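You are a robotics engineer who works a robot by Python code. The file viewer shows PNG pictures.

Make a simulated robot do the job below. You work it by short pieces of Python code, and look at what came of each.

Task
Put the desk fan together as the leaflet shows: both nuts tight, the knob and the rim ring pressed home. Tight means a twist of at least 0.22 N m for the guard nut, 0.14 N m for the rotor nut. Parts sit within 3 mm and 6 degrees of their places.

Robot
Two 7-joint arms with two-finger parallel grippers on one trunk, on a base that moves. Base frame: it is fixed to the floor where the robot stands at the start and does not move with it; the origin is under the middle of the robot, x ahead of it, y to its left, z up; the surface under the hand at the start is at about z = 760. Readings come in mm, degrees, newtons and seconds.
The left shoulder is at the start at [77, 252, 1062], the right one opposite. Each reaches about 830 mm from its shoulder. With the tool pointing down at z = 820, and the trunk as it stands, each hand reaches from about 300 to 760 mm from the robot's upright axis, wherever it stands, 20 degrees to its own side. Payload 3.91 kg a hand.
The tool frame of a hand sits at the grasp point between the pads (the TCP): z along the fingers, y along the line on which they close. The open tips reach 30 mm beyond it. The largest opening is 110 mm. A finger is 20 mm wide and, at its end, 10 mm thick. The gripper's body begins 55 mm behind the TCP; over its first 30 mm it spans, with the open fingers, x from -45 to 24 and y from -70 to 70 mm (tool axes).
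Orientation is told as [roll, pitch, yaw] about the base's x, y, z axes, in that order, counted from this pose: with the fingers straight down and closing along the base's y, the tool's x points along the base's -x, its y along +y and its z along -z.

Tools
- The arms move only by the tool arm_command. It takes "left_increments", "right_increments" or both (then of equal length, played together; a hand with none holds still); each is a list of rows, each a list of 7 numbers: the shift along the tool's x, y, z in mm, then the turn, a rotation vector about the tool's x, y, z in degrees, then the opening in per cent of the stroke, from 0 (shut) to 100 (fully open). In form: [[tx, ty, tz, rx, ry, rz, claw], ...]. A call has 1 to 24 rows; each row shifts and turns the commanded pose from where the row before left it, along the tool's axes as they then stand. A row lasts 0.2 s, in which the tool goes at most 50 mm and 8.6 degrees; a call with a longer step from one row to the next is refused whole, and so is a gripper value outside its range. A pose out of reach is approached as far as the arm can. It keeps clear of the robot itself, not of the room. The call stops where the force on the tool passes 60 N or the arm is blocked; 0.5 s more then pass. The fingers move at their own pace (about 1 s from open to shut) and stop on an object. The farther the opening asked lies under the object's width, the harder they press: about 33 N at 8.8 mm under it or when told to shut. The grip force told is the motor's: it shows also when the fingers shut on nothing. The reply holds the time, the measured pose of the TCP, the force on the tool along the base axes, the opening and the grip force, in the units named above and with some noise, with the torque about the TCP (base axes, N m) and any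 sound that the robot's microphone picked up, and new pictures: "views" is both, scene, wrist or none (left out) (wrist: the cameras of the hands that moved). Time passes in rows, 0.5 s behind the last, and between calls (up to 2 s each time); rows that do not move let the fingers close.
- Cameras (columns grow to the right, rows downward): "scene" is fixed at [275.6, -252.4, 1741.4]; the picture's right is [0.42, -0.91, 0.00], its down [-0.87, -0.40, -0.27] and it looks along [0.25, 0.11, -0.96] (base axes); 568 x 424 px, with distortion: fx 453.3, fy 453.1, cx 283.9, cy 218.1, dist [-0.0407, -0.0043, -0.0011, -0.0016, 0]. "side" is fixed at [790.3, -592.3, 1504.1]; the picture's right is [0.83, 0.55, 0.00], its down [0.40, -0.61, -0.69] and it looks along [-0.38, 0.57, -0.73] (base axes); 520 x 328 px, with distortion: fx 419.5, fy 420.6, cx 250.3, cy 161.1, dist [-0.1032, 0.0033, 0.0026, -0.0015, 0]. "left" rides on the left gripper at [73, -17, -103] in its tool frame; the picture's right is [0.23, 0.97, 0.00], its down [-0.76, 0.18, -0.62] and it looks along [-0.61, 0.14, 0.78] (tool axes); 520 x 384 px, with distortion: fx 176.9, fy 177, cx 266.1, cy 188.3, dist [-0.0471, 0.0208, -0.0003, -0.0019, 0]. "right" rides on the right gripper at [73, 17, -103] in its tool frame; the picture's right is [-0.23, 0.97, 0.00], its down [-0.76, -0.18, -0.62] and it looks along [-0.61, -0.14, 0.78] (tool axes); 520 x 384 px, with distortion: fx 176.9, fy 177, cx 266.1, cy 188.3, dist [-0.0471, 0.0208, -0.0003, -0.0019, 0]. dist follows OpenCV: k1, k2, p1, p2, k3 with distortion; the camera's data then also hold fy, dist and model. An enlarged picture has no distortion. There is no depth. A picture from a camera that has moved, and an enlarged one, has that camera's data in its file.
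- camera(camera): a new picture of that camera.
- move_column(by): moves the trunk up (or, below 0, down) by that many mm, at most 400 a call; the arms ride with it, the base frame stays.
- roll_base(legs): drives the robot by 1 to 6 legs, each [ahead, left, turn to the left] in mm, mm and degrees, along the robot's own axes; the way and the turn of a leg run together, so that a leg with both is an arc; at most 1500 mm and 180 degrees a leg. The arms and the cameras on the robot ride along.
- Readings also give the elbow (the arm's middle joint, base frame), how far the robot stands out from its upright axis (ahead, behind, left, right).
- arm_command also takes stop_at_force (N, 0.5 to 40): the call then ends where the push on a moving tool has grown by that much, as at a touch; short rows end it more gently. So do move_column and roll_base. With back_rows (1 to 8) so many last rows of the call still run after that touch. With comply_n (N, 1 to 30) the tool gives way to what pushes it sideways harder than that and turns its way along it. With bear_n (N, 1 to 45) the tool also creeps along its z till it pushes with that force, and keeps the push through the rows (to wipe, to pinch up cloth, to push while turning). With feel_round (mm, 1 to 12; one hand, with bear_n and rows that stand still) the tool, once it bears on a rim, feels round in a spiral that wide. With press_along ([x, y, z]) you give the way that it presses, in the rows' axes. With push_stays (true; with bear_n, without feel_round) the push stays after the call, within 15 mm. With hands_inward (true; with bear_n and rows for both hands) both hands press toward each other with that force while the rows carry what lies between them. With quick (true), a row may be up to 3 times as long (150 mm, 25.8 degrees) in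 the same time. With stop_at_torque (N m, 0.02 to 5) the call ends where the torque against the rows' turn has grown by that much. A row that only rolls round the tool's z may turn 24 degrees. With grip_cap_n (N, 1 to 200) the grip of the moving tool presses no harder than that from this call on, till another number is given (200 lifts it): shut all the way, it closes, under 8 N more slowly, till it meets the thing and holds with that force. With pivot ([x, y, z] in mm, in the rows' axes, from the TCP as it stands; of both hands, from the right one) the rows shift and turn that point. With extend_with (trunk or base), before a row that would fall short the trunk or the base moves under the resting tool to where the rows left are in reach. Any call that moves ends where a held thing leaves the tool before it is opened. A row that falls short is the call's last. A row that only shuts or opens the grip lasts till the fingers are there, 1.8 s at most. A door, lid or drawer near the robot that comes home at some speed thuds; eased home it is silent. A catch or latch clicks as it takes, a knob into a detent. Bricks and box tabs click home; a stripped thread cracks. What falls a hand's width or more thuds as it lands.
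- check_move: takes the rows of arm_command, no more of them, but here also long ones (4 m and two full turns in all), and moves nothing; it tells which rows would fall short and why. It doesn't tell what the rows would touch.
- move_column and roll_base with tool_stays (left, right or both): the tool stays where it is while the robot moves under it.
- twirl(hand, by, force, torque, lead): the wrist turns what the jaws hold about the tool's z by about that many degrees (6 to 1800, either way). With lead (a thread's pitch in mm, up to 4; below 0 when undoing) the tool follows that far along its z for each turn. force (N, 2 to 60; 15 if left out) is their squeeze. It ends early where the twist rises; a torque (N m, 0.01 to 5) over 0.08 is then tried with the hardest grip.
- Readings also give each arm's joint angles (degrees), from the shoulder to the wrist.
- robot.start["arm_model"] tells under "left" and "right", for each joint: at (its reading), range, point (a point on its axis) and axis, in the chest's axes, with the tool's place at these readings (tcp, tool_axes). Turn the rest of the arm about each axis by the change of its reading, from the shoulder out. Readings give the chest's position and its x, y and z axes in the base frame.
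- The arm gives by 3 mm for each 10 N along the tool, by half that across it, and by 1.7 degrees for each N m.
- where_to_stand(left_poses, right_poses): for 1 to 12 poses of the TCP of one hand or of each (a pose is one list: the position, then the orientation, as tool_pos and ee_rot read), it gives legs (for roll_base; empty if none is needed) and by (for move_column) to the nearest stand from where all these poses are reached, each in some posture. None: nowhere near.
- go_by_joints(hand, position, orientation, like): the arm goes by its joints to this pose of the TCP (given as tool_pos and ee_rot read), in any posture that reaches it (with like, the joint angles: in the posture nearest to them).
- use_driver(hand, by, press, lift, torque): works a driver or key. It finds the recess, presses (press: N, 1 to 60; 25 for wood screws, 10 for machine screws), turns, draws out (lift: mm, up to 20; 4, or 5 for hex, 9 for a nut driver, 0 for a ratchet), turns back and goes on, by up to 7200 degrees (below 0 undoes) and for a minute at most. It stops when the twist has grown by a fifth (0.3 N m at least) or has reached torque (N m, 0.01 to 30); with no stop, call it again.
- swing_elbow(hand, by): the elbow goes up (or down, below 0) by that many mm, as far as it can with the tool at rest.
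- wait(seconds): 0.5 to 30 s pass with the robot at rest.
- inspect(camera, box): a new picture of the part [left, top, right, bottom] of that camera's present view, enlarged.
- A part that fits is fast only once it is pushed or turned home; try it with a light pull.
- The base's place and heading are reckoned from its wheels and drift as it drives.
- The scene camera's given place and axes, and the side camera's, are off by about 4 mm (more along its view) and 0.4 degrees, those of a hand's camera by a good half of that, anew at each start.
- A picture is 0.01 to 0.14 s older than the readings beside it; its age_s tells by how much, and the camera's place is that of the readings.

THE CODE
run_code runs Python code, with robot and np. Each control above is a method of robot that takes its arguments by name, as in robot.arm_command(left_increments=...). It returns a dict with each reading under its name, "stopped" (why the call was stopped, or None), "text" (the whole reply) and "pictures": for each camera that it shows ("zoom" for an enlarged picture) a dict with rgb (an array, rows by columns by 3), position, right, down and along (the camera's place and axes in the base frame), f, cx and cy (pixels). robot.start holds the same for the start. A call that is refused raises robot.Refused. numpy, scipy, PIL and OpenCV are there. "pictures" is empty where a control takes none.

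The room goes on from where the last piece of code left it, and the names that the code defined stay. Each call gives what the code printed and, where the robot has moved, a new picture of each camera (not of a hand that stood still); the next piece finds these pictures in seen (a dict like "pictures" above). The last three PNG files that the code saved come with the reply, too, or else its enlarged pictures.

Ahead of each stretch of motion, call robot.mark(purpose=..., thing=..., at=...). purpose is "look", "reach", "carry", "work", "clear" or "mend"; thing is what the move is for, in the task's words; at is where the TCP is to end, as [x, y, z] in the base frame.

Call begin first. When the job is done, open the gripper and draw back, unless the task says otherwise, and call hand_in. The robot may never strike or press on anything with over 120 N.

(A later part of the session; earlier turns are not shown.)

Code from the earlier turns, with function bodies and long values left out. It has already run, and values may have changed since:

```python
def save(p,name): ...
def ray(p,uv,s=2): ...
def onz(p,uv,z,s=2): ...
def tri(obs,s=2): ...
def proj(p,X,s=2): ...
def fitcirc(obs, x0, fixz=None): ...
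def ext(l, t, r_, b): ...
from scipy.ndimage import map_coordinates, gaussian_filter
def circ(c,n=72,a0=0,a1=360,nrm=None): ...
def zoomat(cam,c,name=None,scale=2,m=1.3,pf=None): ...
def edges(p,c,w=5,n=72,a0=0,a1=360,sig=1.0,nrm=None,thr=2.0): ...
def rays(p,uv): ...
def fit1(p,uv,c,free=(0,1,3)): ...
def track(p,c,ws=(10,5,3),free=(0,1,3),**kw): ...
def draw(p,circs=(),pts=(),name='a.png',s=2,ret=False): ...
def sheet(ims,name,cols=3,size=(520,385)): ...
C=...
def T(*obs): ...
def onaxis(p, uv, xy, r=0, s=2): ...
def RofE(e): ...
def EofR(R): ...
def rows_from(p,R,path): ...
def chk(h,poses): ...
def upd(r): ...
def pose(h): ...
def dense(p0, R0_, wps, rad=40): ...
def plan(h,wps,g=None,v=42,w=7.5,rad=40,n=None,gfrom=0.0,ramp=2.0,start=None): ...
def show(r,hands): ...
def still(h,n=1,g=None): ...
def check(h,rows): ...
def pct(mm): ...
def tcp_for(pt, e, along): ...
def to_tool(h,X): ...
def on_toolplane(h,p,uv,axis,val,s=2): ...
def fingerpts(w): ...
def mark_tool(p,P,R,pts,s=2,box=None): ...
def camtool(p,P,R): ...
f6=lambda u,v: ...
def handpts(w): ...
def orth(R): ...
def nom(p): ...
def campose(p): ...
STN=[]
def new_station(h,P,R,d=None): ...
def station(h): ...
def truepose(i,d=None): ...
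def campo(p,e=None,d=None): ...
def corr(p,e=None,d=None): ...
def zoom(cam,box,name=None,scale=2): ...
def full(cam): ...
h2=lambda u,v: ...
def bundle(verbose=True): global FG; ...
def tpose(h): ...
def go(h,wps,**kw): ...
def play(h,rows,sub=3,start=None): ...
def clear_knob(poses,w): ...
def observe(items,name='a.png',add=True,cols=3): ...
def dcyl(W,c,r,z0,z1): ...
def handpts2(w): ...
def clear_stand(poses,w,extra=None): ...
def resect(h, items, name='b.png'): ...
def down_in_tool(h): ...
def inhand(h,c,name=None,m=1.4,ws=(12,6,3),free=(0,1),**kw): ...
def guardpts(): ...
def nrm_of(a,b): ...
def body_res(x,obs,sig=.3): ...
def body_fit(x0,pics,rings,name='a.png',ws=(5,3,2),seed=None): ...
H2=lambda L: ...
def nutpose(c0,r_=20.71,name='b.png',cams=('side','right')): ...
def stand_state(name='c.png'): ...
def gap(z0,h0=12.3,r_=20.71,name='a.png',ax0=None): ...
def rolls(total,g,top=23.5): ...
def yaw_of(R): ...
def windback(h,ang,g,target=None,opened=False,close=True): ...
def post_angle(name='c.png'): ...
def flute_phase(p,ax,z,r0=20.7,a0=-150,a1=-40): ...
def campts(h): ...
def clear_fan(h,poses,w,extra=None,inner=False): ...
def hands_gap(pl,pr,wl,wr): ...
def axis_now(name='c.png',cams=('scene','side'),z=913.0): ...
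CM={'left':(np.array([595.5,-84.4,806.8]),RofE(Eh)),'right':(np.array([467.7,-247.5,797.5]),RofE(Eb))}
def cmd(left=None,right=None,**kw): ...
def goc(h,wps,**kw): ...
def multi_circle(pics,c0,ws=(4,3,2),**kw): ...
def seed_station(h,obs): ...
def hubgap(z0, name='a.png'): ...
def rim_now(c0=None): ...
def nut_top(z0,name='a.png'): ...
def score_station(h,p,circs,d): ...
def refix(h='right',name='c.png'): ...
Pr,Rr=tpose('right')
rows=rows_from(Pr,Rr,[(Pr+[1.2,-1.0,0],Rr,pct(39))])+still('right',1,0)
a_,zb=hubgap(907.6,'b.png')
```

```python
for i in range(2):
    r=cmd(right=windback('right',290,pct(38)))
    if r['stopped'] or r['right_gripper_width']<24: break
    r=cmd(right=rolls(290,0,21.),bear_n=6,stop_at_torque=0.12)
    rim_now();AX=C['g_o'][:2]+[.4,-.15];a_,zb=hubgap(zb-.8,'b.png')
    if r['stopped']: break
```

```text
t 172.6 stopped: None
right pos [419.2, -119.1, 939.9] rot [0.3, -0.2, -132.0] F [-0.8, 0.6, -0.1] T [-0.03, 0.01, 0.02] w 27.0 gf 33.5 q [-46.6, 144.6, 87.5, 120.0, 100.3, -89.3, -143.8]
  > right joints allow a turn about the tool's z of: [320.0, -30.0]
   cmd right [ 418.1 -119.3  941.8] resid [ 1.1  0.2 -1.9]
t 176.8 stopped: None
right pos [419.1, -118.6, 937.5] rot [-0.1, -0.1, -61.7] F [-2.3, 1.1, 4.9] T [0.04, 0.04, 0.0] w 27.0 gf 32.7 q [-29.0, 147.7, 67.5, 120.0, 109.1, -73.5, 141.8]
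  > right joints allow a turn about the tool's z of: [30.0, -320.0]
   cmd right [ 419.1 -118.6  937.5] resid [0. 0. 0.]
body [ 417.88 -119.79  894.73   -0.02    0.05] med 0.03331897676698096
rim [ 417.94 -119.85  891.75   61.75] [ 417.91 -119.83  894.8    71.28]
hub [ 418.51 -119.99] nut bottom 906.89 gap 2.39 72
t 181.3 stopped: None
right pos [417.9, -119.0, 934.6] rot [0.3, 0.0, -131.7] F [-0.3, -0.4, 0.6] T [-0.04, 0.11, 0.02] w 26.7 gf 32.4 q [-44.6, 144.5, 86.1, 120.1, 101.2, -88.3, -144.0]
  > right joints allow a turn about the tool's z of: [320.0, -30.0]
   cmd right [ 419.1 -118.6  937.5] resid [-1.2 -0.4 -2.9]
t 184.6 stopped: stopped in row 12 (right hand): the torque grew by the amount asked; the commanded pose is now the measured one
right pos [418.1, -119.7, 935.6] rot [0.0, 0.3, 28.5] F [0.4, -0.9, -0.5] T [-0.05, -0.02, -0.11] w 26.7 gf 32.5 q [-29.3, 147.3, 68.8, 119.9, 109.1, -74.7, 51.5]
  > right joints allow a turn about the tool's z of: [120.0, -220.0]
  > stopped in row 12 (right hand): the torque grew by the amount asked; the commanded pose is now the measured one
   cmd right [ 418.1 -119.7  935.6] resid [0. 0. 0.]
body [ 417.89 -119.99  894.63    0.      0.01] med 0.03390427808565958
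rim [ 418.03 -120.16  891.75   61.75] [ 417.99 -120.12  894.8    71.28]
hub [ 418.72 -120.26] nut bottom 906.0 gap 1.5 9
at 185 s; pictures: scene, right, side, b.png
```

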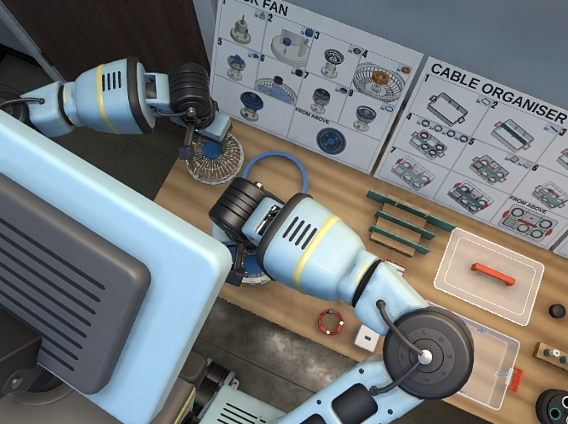

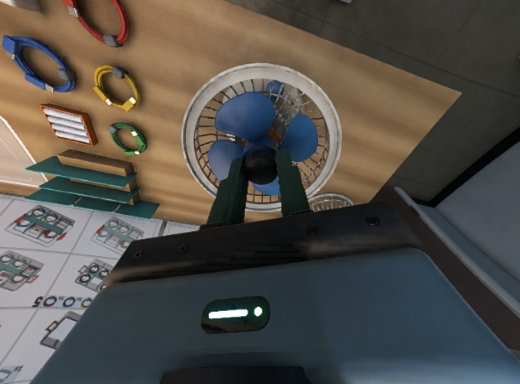

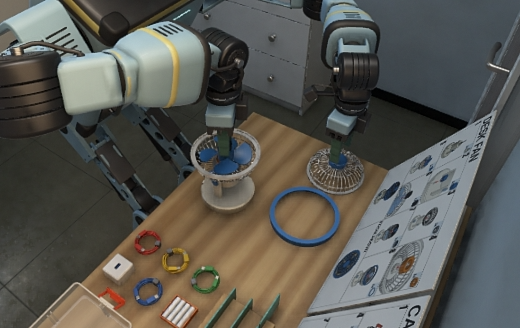

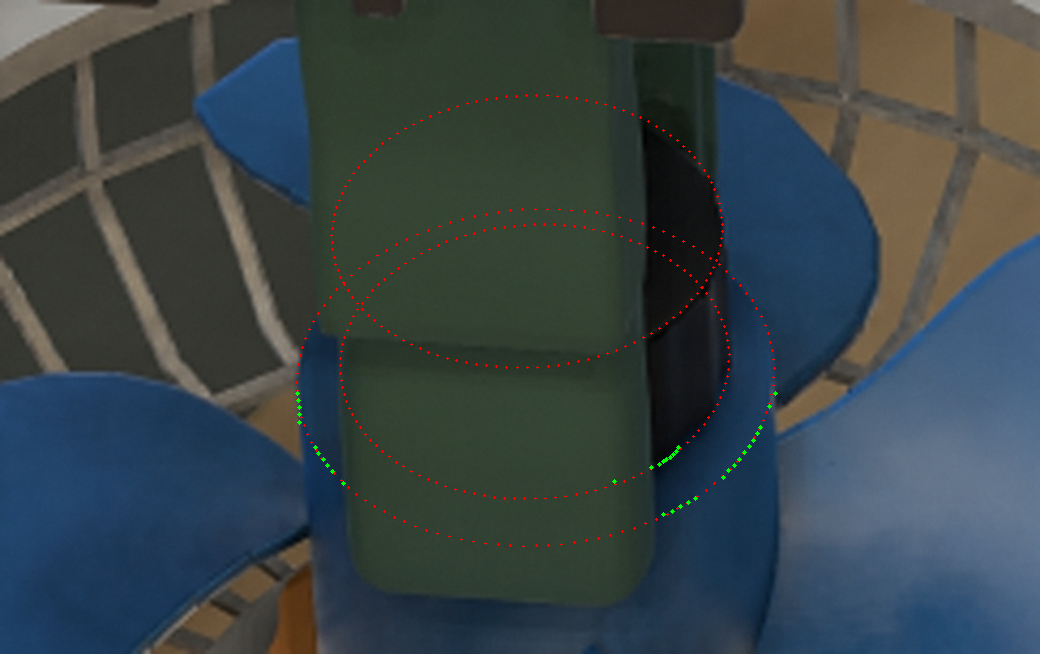

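```python
robot.mark(purpose='work',thing='rotor nut',at=[418.5,-120.,940.])
Pr,Rr=pose('right');STN[station('right')]['d']=np.zeros(6)
g=pct(38)
rows=[[0,0,0,0,0,0,g]]+rows_from(Pr,Rr,[(np.array([418.6,-119.8,940.6]),RofE([0,0,yaw_of(Rr)+5]),g)])+rolls(-195,g)
r=cmd(right=rows)
c=nut_top(918.5);print(tpose('right')[0])
cb,pb5=stand_state('b.png');print(cb)
```

```text
t 187.6 stopped: None
right pos [420.2, -121.0, 939.7] rot [0.1, 0.0, -130.9] F [0.1, -0.7, -0.1] T [0.0, 0.0, 0.0] w 37.5 gf 0.0 q [-42.8, 144.2, 86.2, 119.8, 102.9, -88.4, -145.6]
  > right joints allow a turn about the tool's z of: [320.0, -20.0]
   cmd right [ 418.6 -119.8  940.6] resid [ 1.6 -1.2 -0.9]
body [ 417.88 -120.05  894.61   -0.01    0.01] med 0.031922064281188677
rim [ 418.04 -120.23  891.75   61.75] [ 417.99 -120.19  894.8    71.28]
seed [-0.45  0.1   0.19 -0.03 -0.05  0.  ]
seed [-0.41  0.1   0.18 -0.03 -0.01  0.  ]
right [ 418.43 -120.27  918.28   13.64] in tool [-0.41 -1.49 21.6 ] side [ 418.74 -120.7   918.28   13.64]
body [ 418.9  -119.95  919.16   -1.67   -0.02] med 0.0937276949165687
[ 419.79 -120.9   939.88]
[ 413.69 -121.23  782.09   56.91]
at 188 s; pictures: scene, right, side, c.png, a.png, b.png
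```

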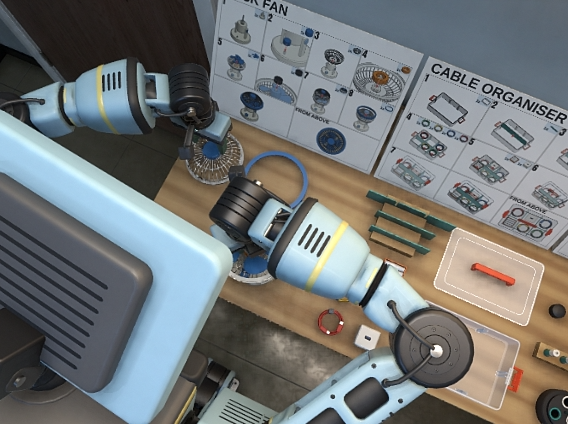

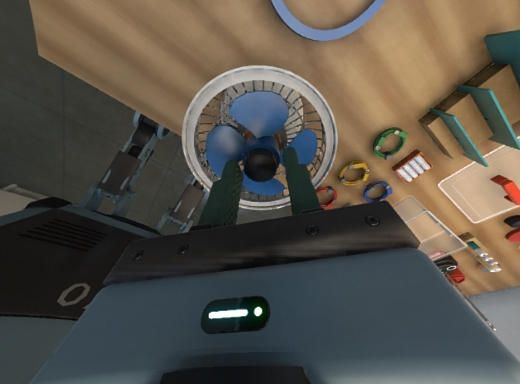

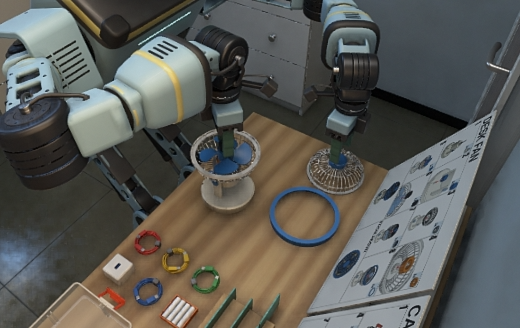

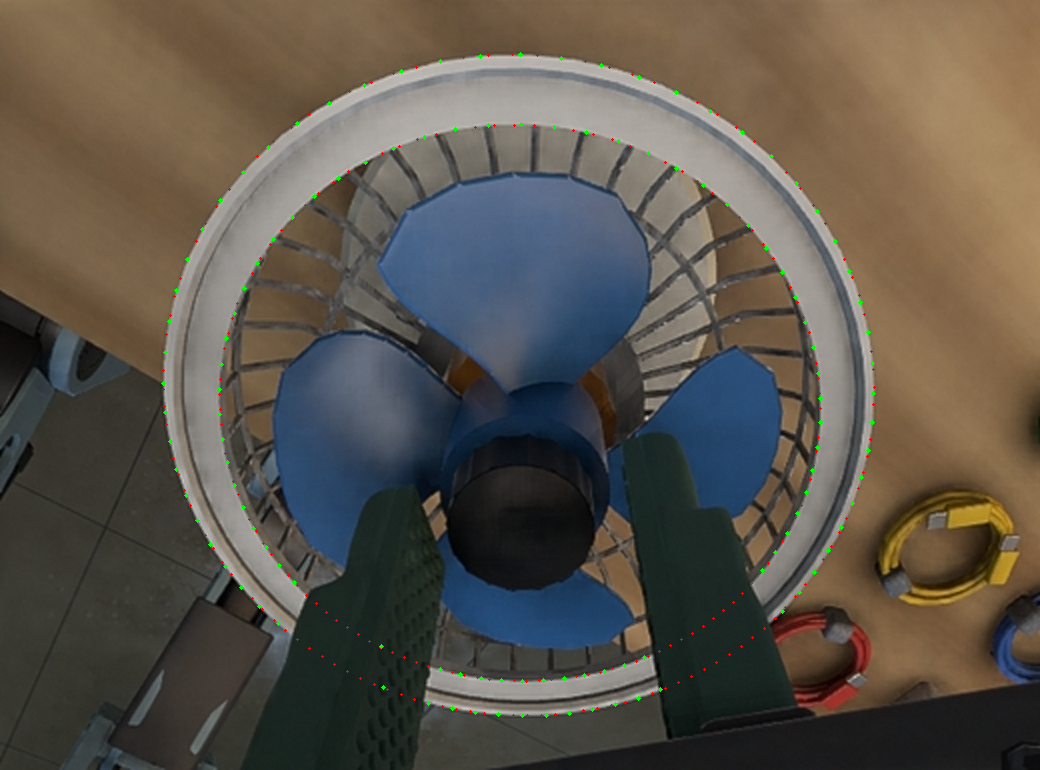

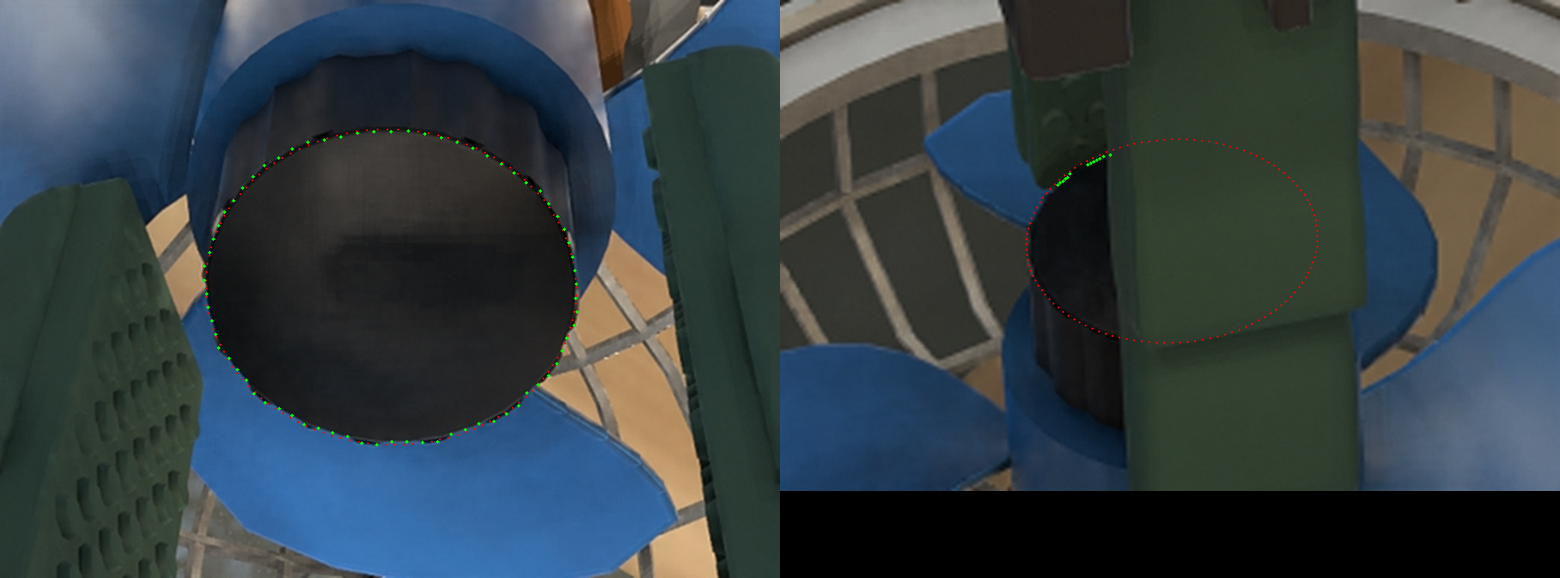

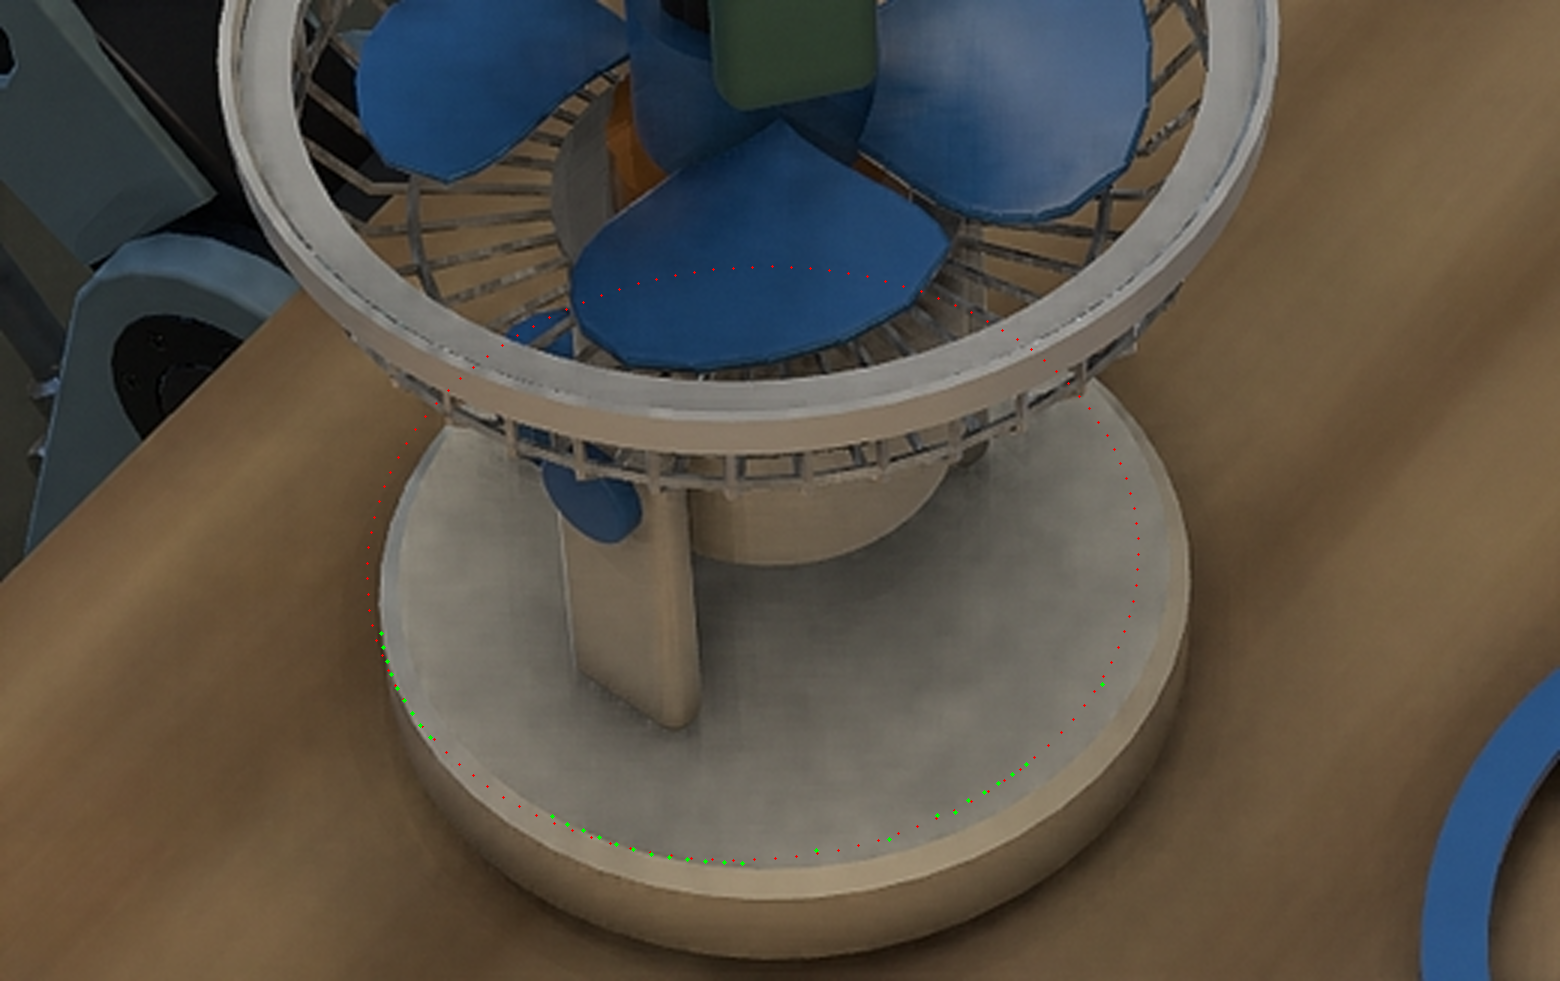

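```python
Pr,Rr=tpose('right')
rows=rows_from(Pr,Rr,[(Pr+[-1.3,.7,.6],Rr,pct(38))])+still('right',1,0)
r=cmd(right=rows)
y0=yaw_of(pose('right')[1])
r=cmd(right=still('right',3,0)+[[0,0,0,0,0,2.5,0]]*21,bear_n=16,stop_at_torque=0.19)
print('turned',y0-yaw_of(pose('right')[1]))
C['base_t'][:2]=[418.3,-120.2]
cb,pb6=stand_state('b.png');print(cb)
p=zoom('right',[225,125,305,185],'a.png')
```

```text
t 188.4 stopped: None
right pos [419.6, -119.6, 939.9] rot [-0.1, 0.0, -131.1] F [1.5, -1.1, 0.2] T [-0.03, -0.03, 0.01] w 26.7 gf 33.3 q [-42.7, 144.3, 86.1, 120.0, 103.0, -88.2, -145.2]
  > right joints allow a turn about the tool's z of: [320.0, -30.0]
   cmd right [ 417.31 -119.09  941.2 ] resid [ 2.29 -0.51 -1.3 ]
t 189.9 stopped: stopped in row 5 (right hand): the torque grew by the amount asked; the commanded pose is now the measured one
right pos [420.0, -119.6, 939.8] rot [0.5, 0.2, -132.1] F [-1.6, -1.8, 1.0] T [-0.06, -0.04, -0.07] w 26.6 gf 32.7 q [-42.1, 144.5, 85.5, 120.1, 102.7, -87.8, -144.0]
  > right joints allow a turn about the tool's z of: [320.0, -30.0]
  > stopped in row 5 (right hand): the torque grew by the amount asked; the commanded pose is now the measured one
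   cmd right [ 420.  -119.6  939.8] resid [0. 0. 0.]
turned 0.9999999999999716
[ 418.88 -120.23  782.09   56.91]
at 190 s; pictures: scene, right, side, b.png, a.png
```

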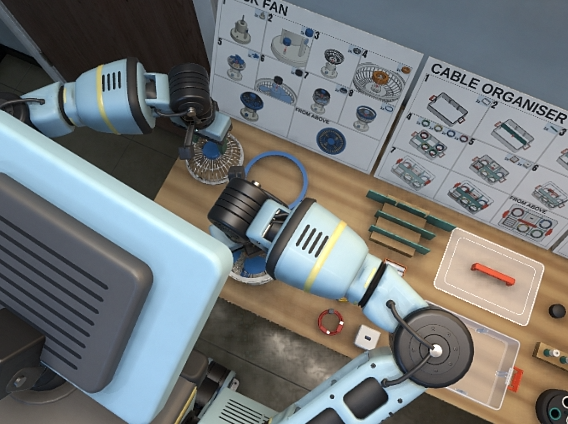

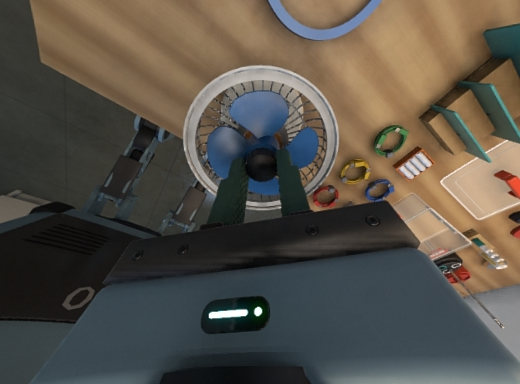

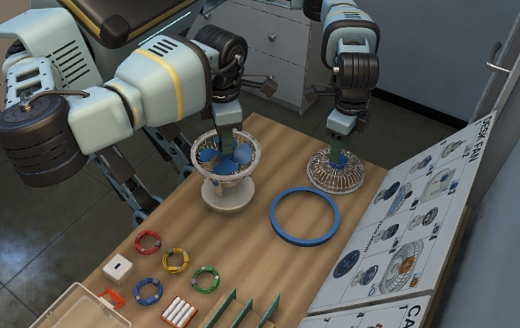

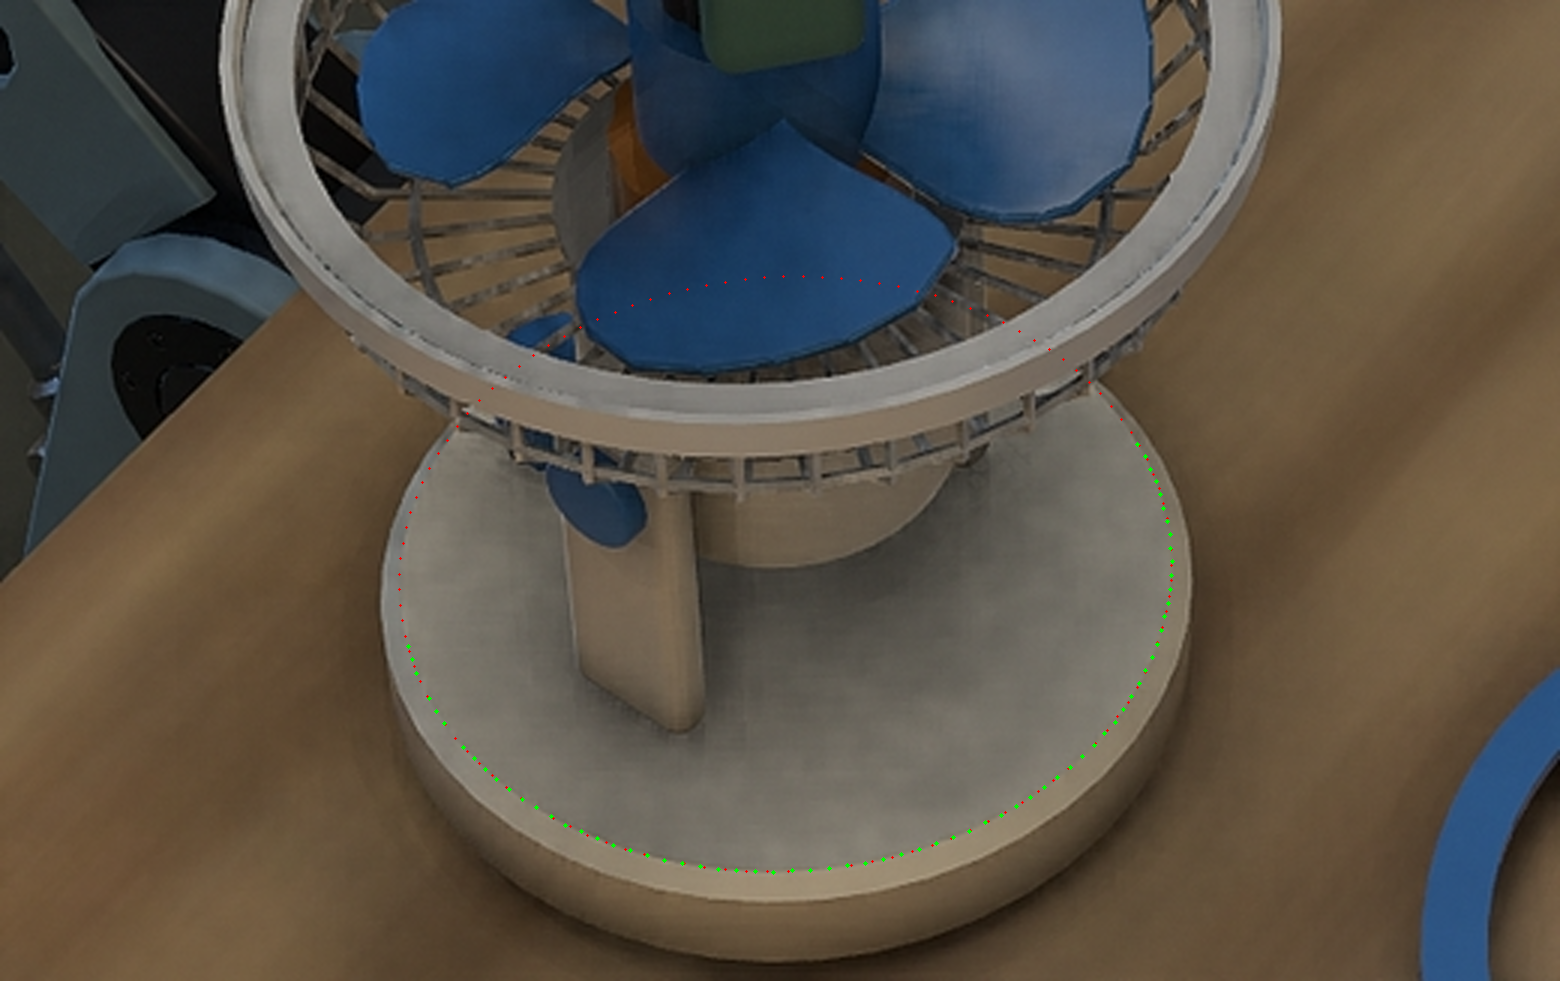

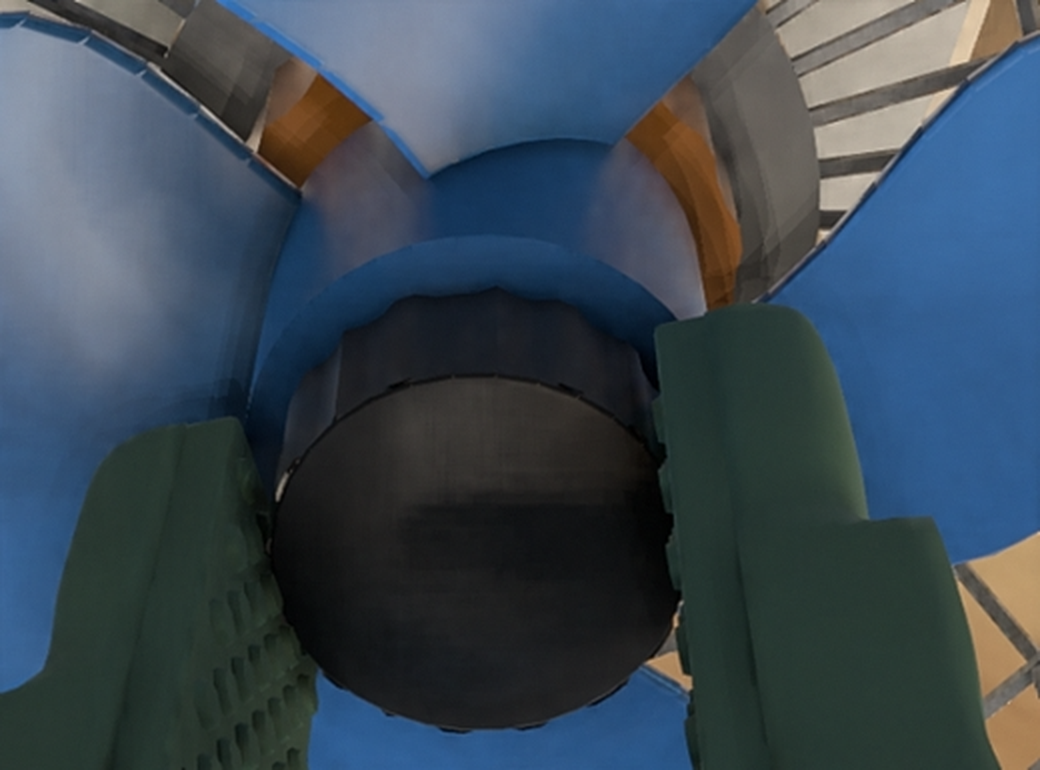

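```python
y0=yaw_of(pose('right')[1])
r=cmd(right=still('right',3,0)+[[0,0,0,0,0,1.0,0]]*3+still('right',3,0),bear_n=16,push_stays=True)
print('turned',y0-yaw_of(pose('right')[1]))
r=upd(robot.wait(seconds=0.5));show(r,['right'])
rim_now();refix()
c0=np.r_[C['g_o'][:2]+[.5,-.1],904.7,16.96];ph=zoomat('right',c0,m=1.4)
ch,uv0=track(ph,c0,ws=(10,5,3),a0=-25,a1=120,thr=1,free=(0,1));ch2,_=fit1(ph,uv0,ch,(0,1,2))
ct,uv1=track(ph,np.r_[ch[:2],918.2,13.64],ws=(12,6,3),thr=1,free=(0,1))
cb_,uv2=track(ph,np.r_[ch[:2],905.2,13.7],ws=(8,5,4),a0=-5,a1=100,thr=1,free=(2,))
print(ch,ch2,ct,cb_);draw(ph,[ch,ct,cb_],[uv0,uv2],'a.png')
```

```text
t 191.8 stopped: None
right pos [420.0, -119.6, 939.5] rot [0.4, 0.4, -134.6] F [0.0, -2.4, 15.7] T [-0.06, -0.02, 0.17] w 26.6 gf 32.9 q [-41.8, 144.4, 85.0, 120.1, 102.7, -87.3, -141.7]
  > right joints allow a turn about the tool's z of: [310.0, -30.0]
   cmd right [ 420.  -119.6  939.5] resid [0. 0. 0.]
turned 2.5
t 192.4 stopped: None
right pos [420.0, -119.6, 939.5] rot [0.7, 0.4, -134.8] F [-0.3, -2.5, 16.2] T [-0.16, -0.02, 0.14] w 26.6 gf 32.4 q [-41.8, 144.5, 84.9, 120.1, 102.6, -87.4, -141.5]
body [ 418.42 -120.29  894.68   -0.02    0.02] med 0.030314223114009668
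rim [ 418.53 -120.4   891.75   61.75] [ 418.49 -120.38  894.8    71.28]
seed [-0.98 -0.25  0.15 -0.11 -0.06 -0.  ]
seed [-1.03 -0.25  0.16 -0.11 -0.11 -0.  ]
[ 419.05 -120.82  904.7    16.96] [ 419.25 -120.72  905.23   16.96] [ 418.83 -120.5   918.2    13.64] [ 419.05 -120.82  905.45   13.7 ]
at 192 s; pictures: scene, side, c.png, a.png
```

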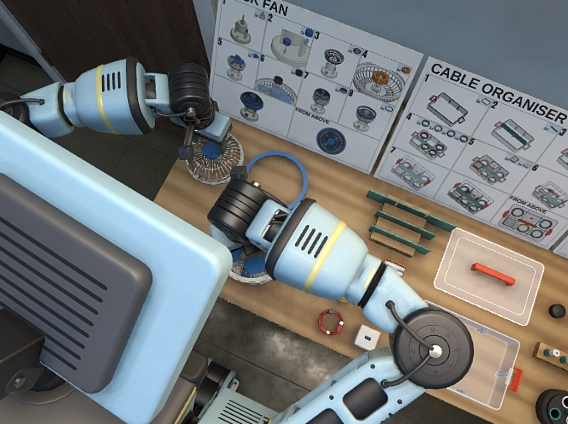

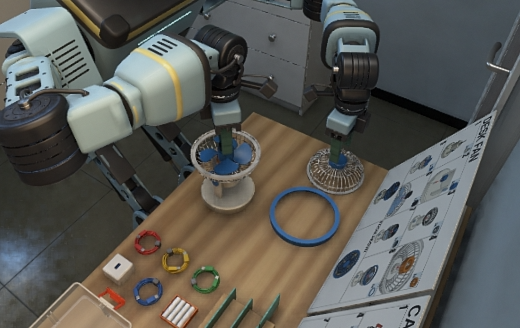

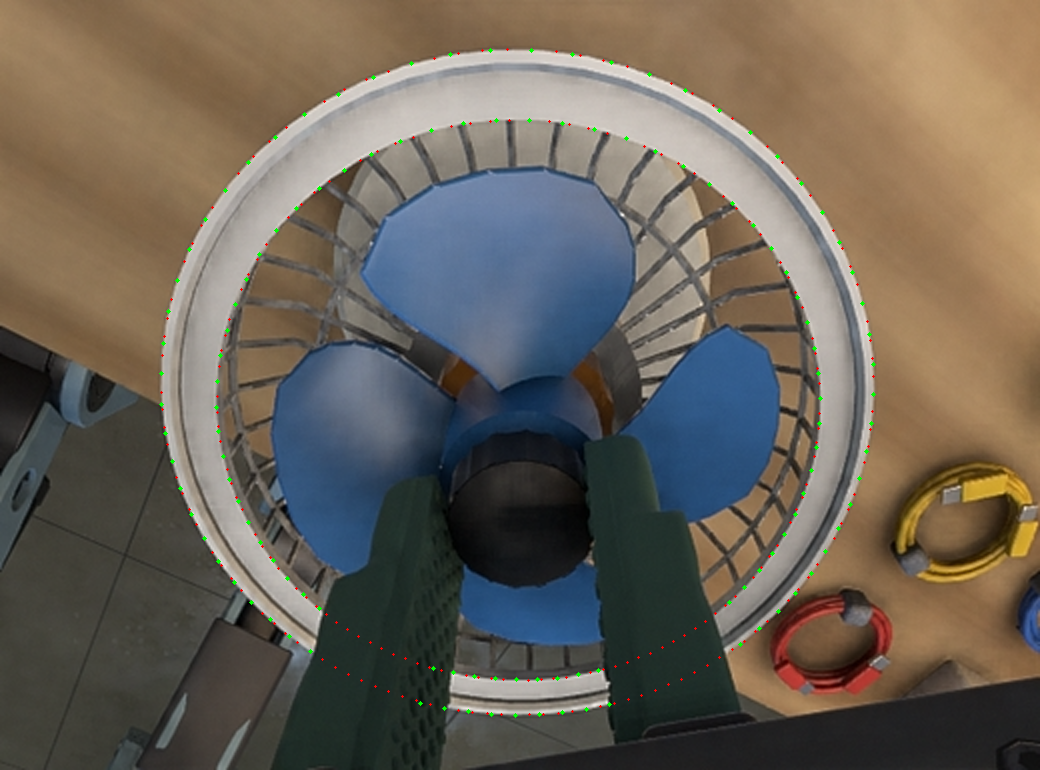

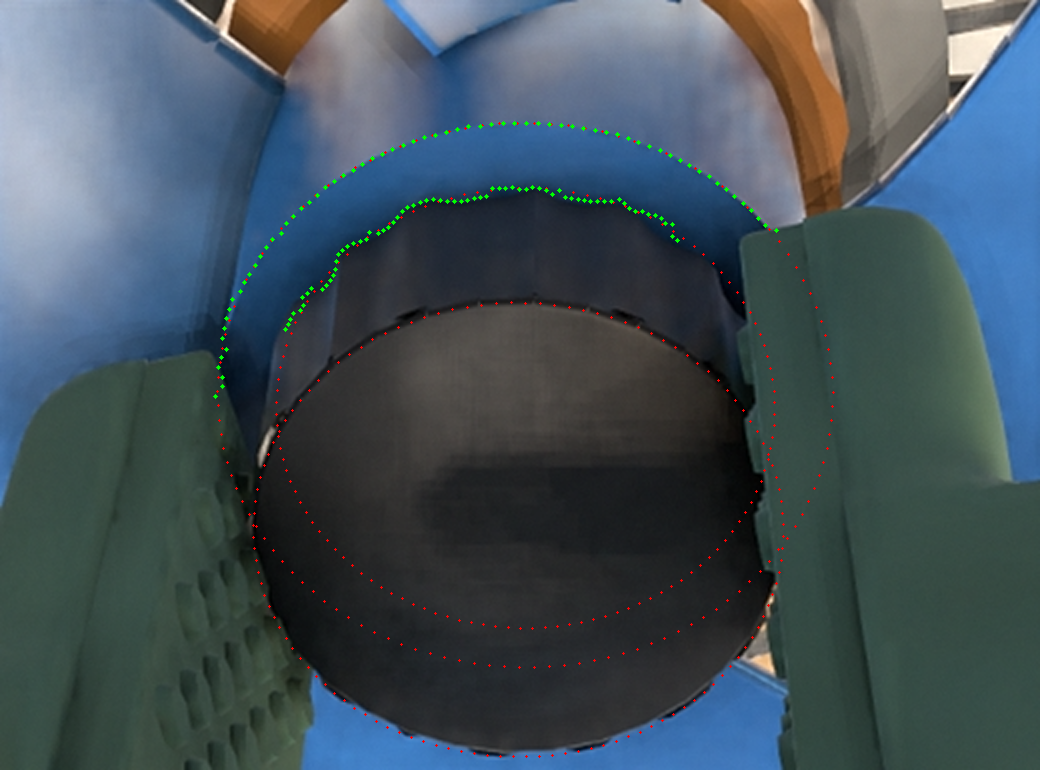

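```python
y0=yaw_of(pose('right')[1])
r=cmd(right=[[0,0,0,0,0,1.4,0]]*5+still('right',3,0),bear_n=16,push_stays=True)
print('turned',y0-yaw_of(pose('right')[1]))
r=upd(robot.wait(seconds=0.5));show(r,['right'])
cb,pb7=stand_state('b.png');print(cb)
ph2=zoomat('right',c0,'a.png',m=1.4)
```

```text
t 194.2 stopped: None
right pos [418.5, -119.9, 938.9] rot [0.8, 0.6, -141.5] F [-0.6, -3.8, 14.4] T [-0.04, 0.05, 0.21] w 26.6 gf 33.0 q [-41.0, 144.5, 84.1, 120.3, 102.7, -86.6, -134.7]
  > right joints allow a turn about the tool's z of: [310.0, -40.0]
   cmd right [ 418.5 -119.9  938.9] resid [0. 0. 0.]
turned 6.699999999999989
t 194.7 stopped: None
right pos [418.5, -119.9, 938.9] rot [0.6, 0.7, -141.7] F [-0.2, -3.6, 16.1] T [0.0, 0.1, 0.19] w 26.6 gf 33.0 q [-41.0, 144.5, 84.0, 120.3, 102.7, -86.6, -134.6]
[ 418.9  -120.14  782.09   56.91]
at 195 s; pictures: scene, right, side, b.png, a.png
```

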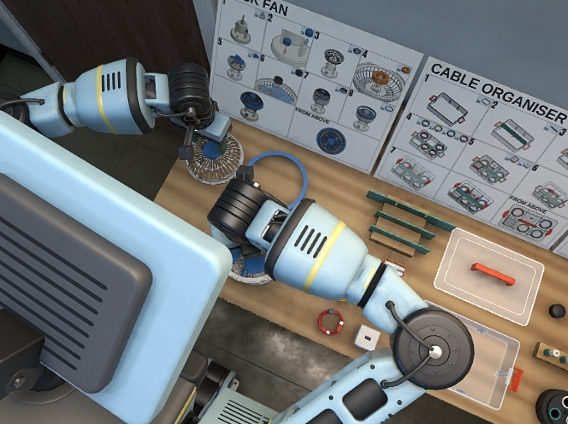

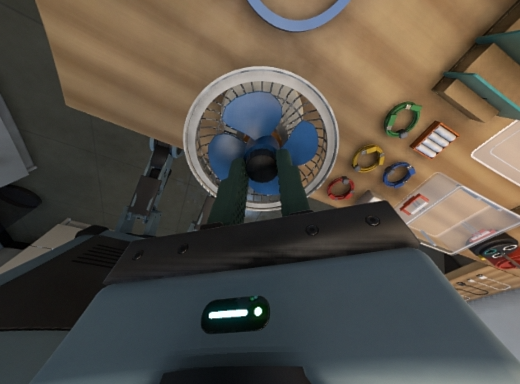

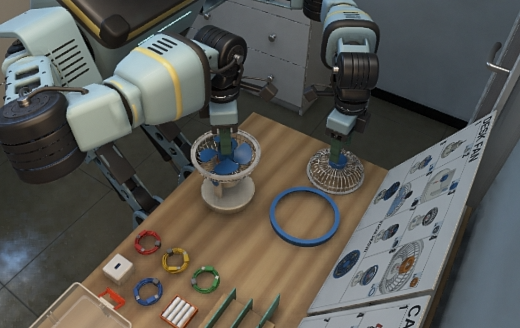

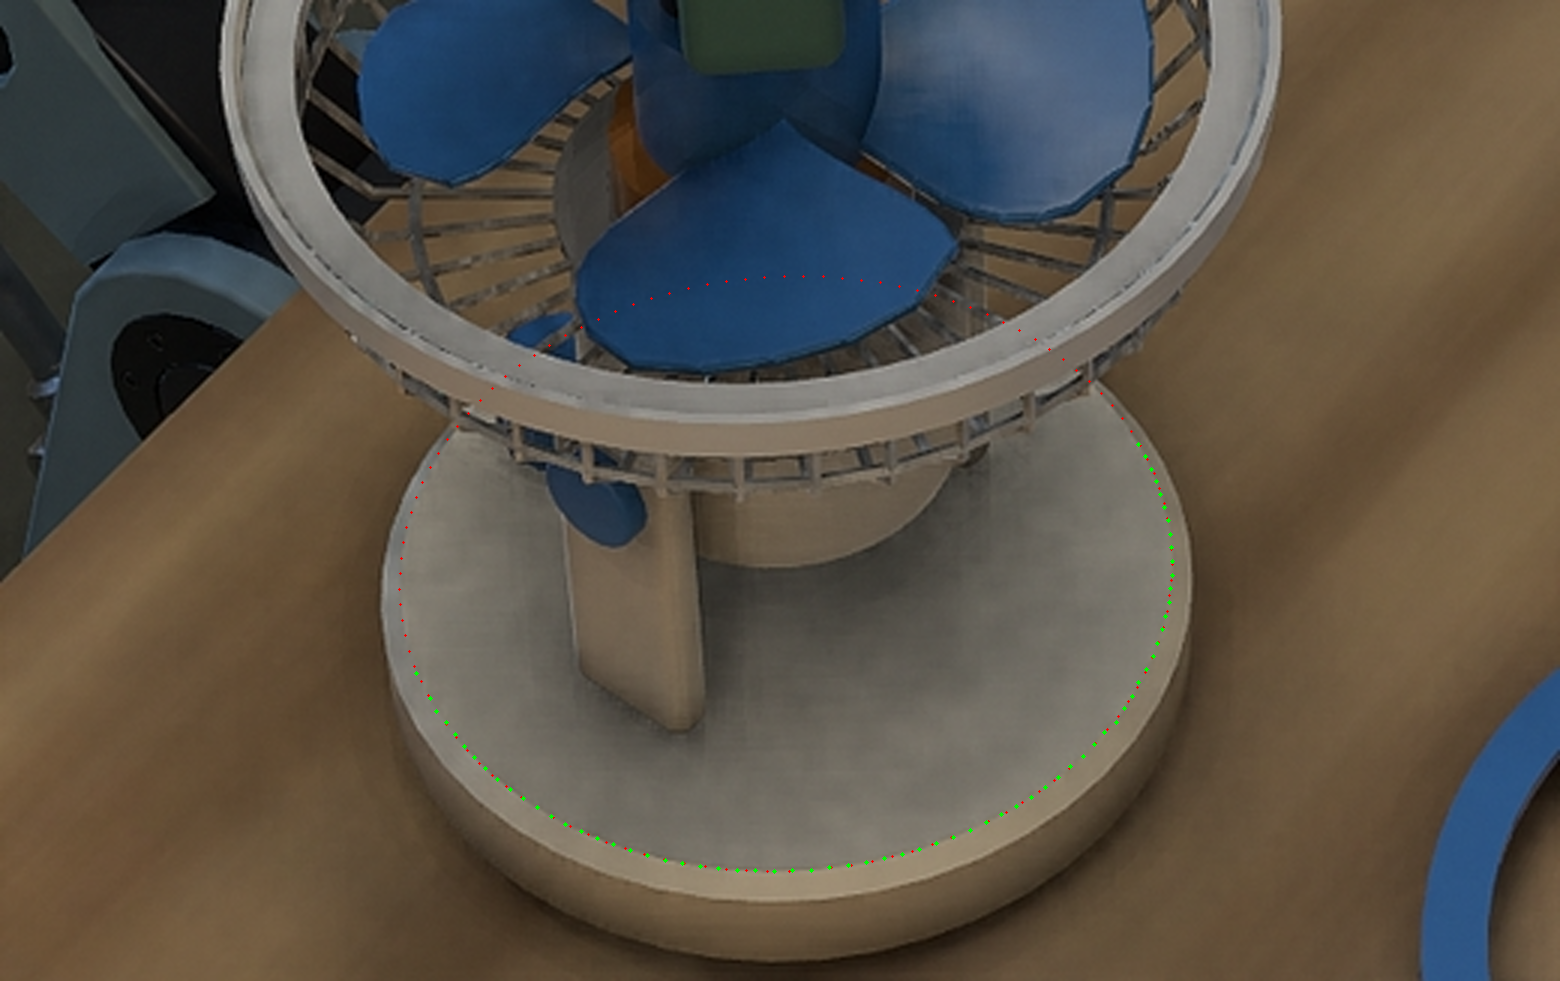

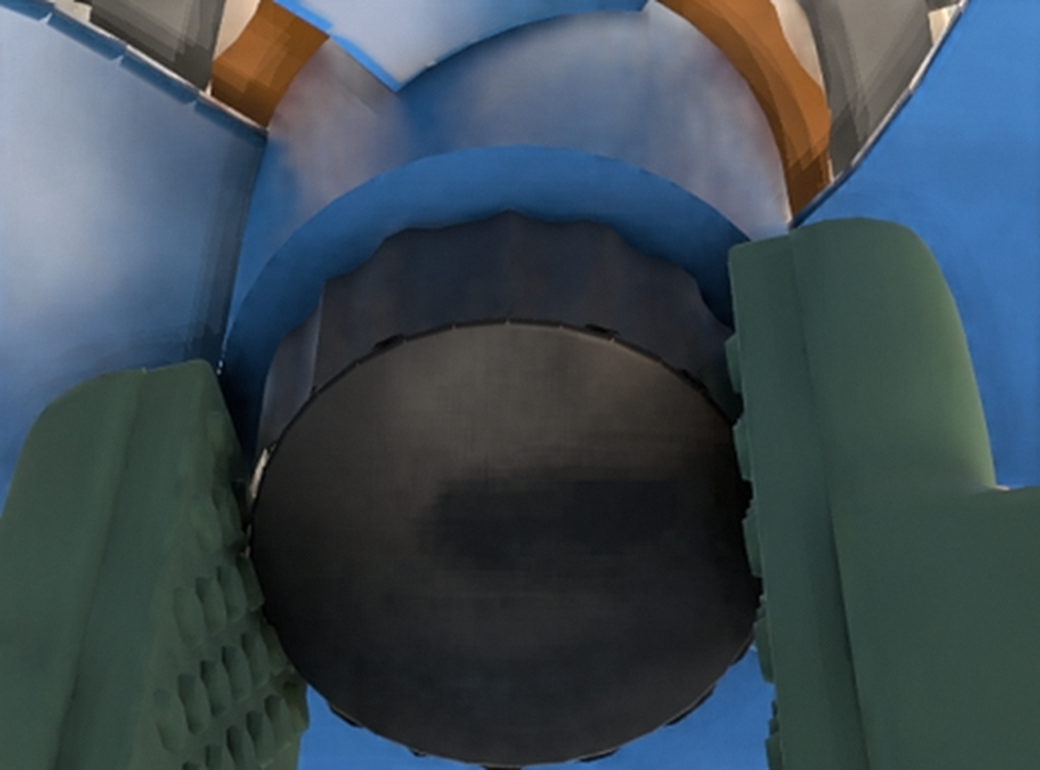

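```python
STN[station('left')]['d']=np.zeros(6)
obL=resect('left',[('cap',dict(ws=(8,4,2),thr=.8)),('ring_o',dict(ws=(5,3,2))),('front_f',dict(ws=(3,2),a0=110,a1=250))],'a.png')
print(tpose('left')[0],CM['left'][0])
q1=zoom('left',[0,20,130,170],'b.png')
q2=zoom('side',[285,183,325,205],'c.png')
```

```text
cap [0.1  0.34 0.   0.22] 71
ring_o [ 0.01  0.06  0.   -0.05] 59
front_f [-0.58 -0.37  0.   -0.45] 71
station [ 0.28 -0.03 -1.86 -0.17 -0.07  0.04]
[593.98  72.57 857.74] [594.39  71.85 859.5 ]
at 195 s; pictures: a.png, b.png, c.png
```

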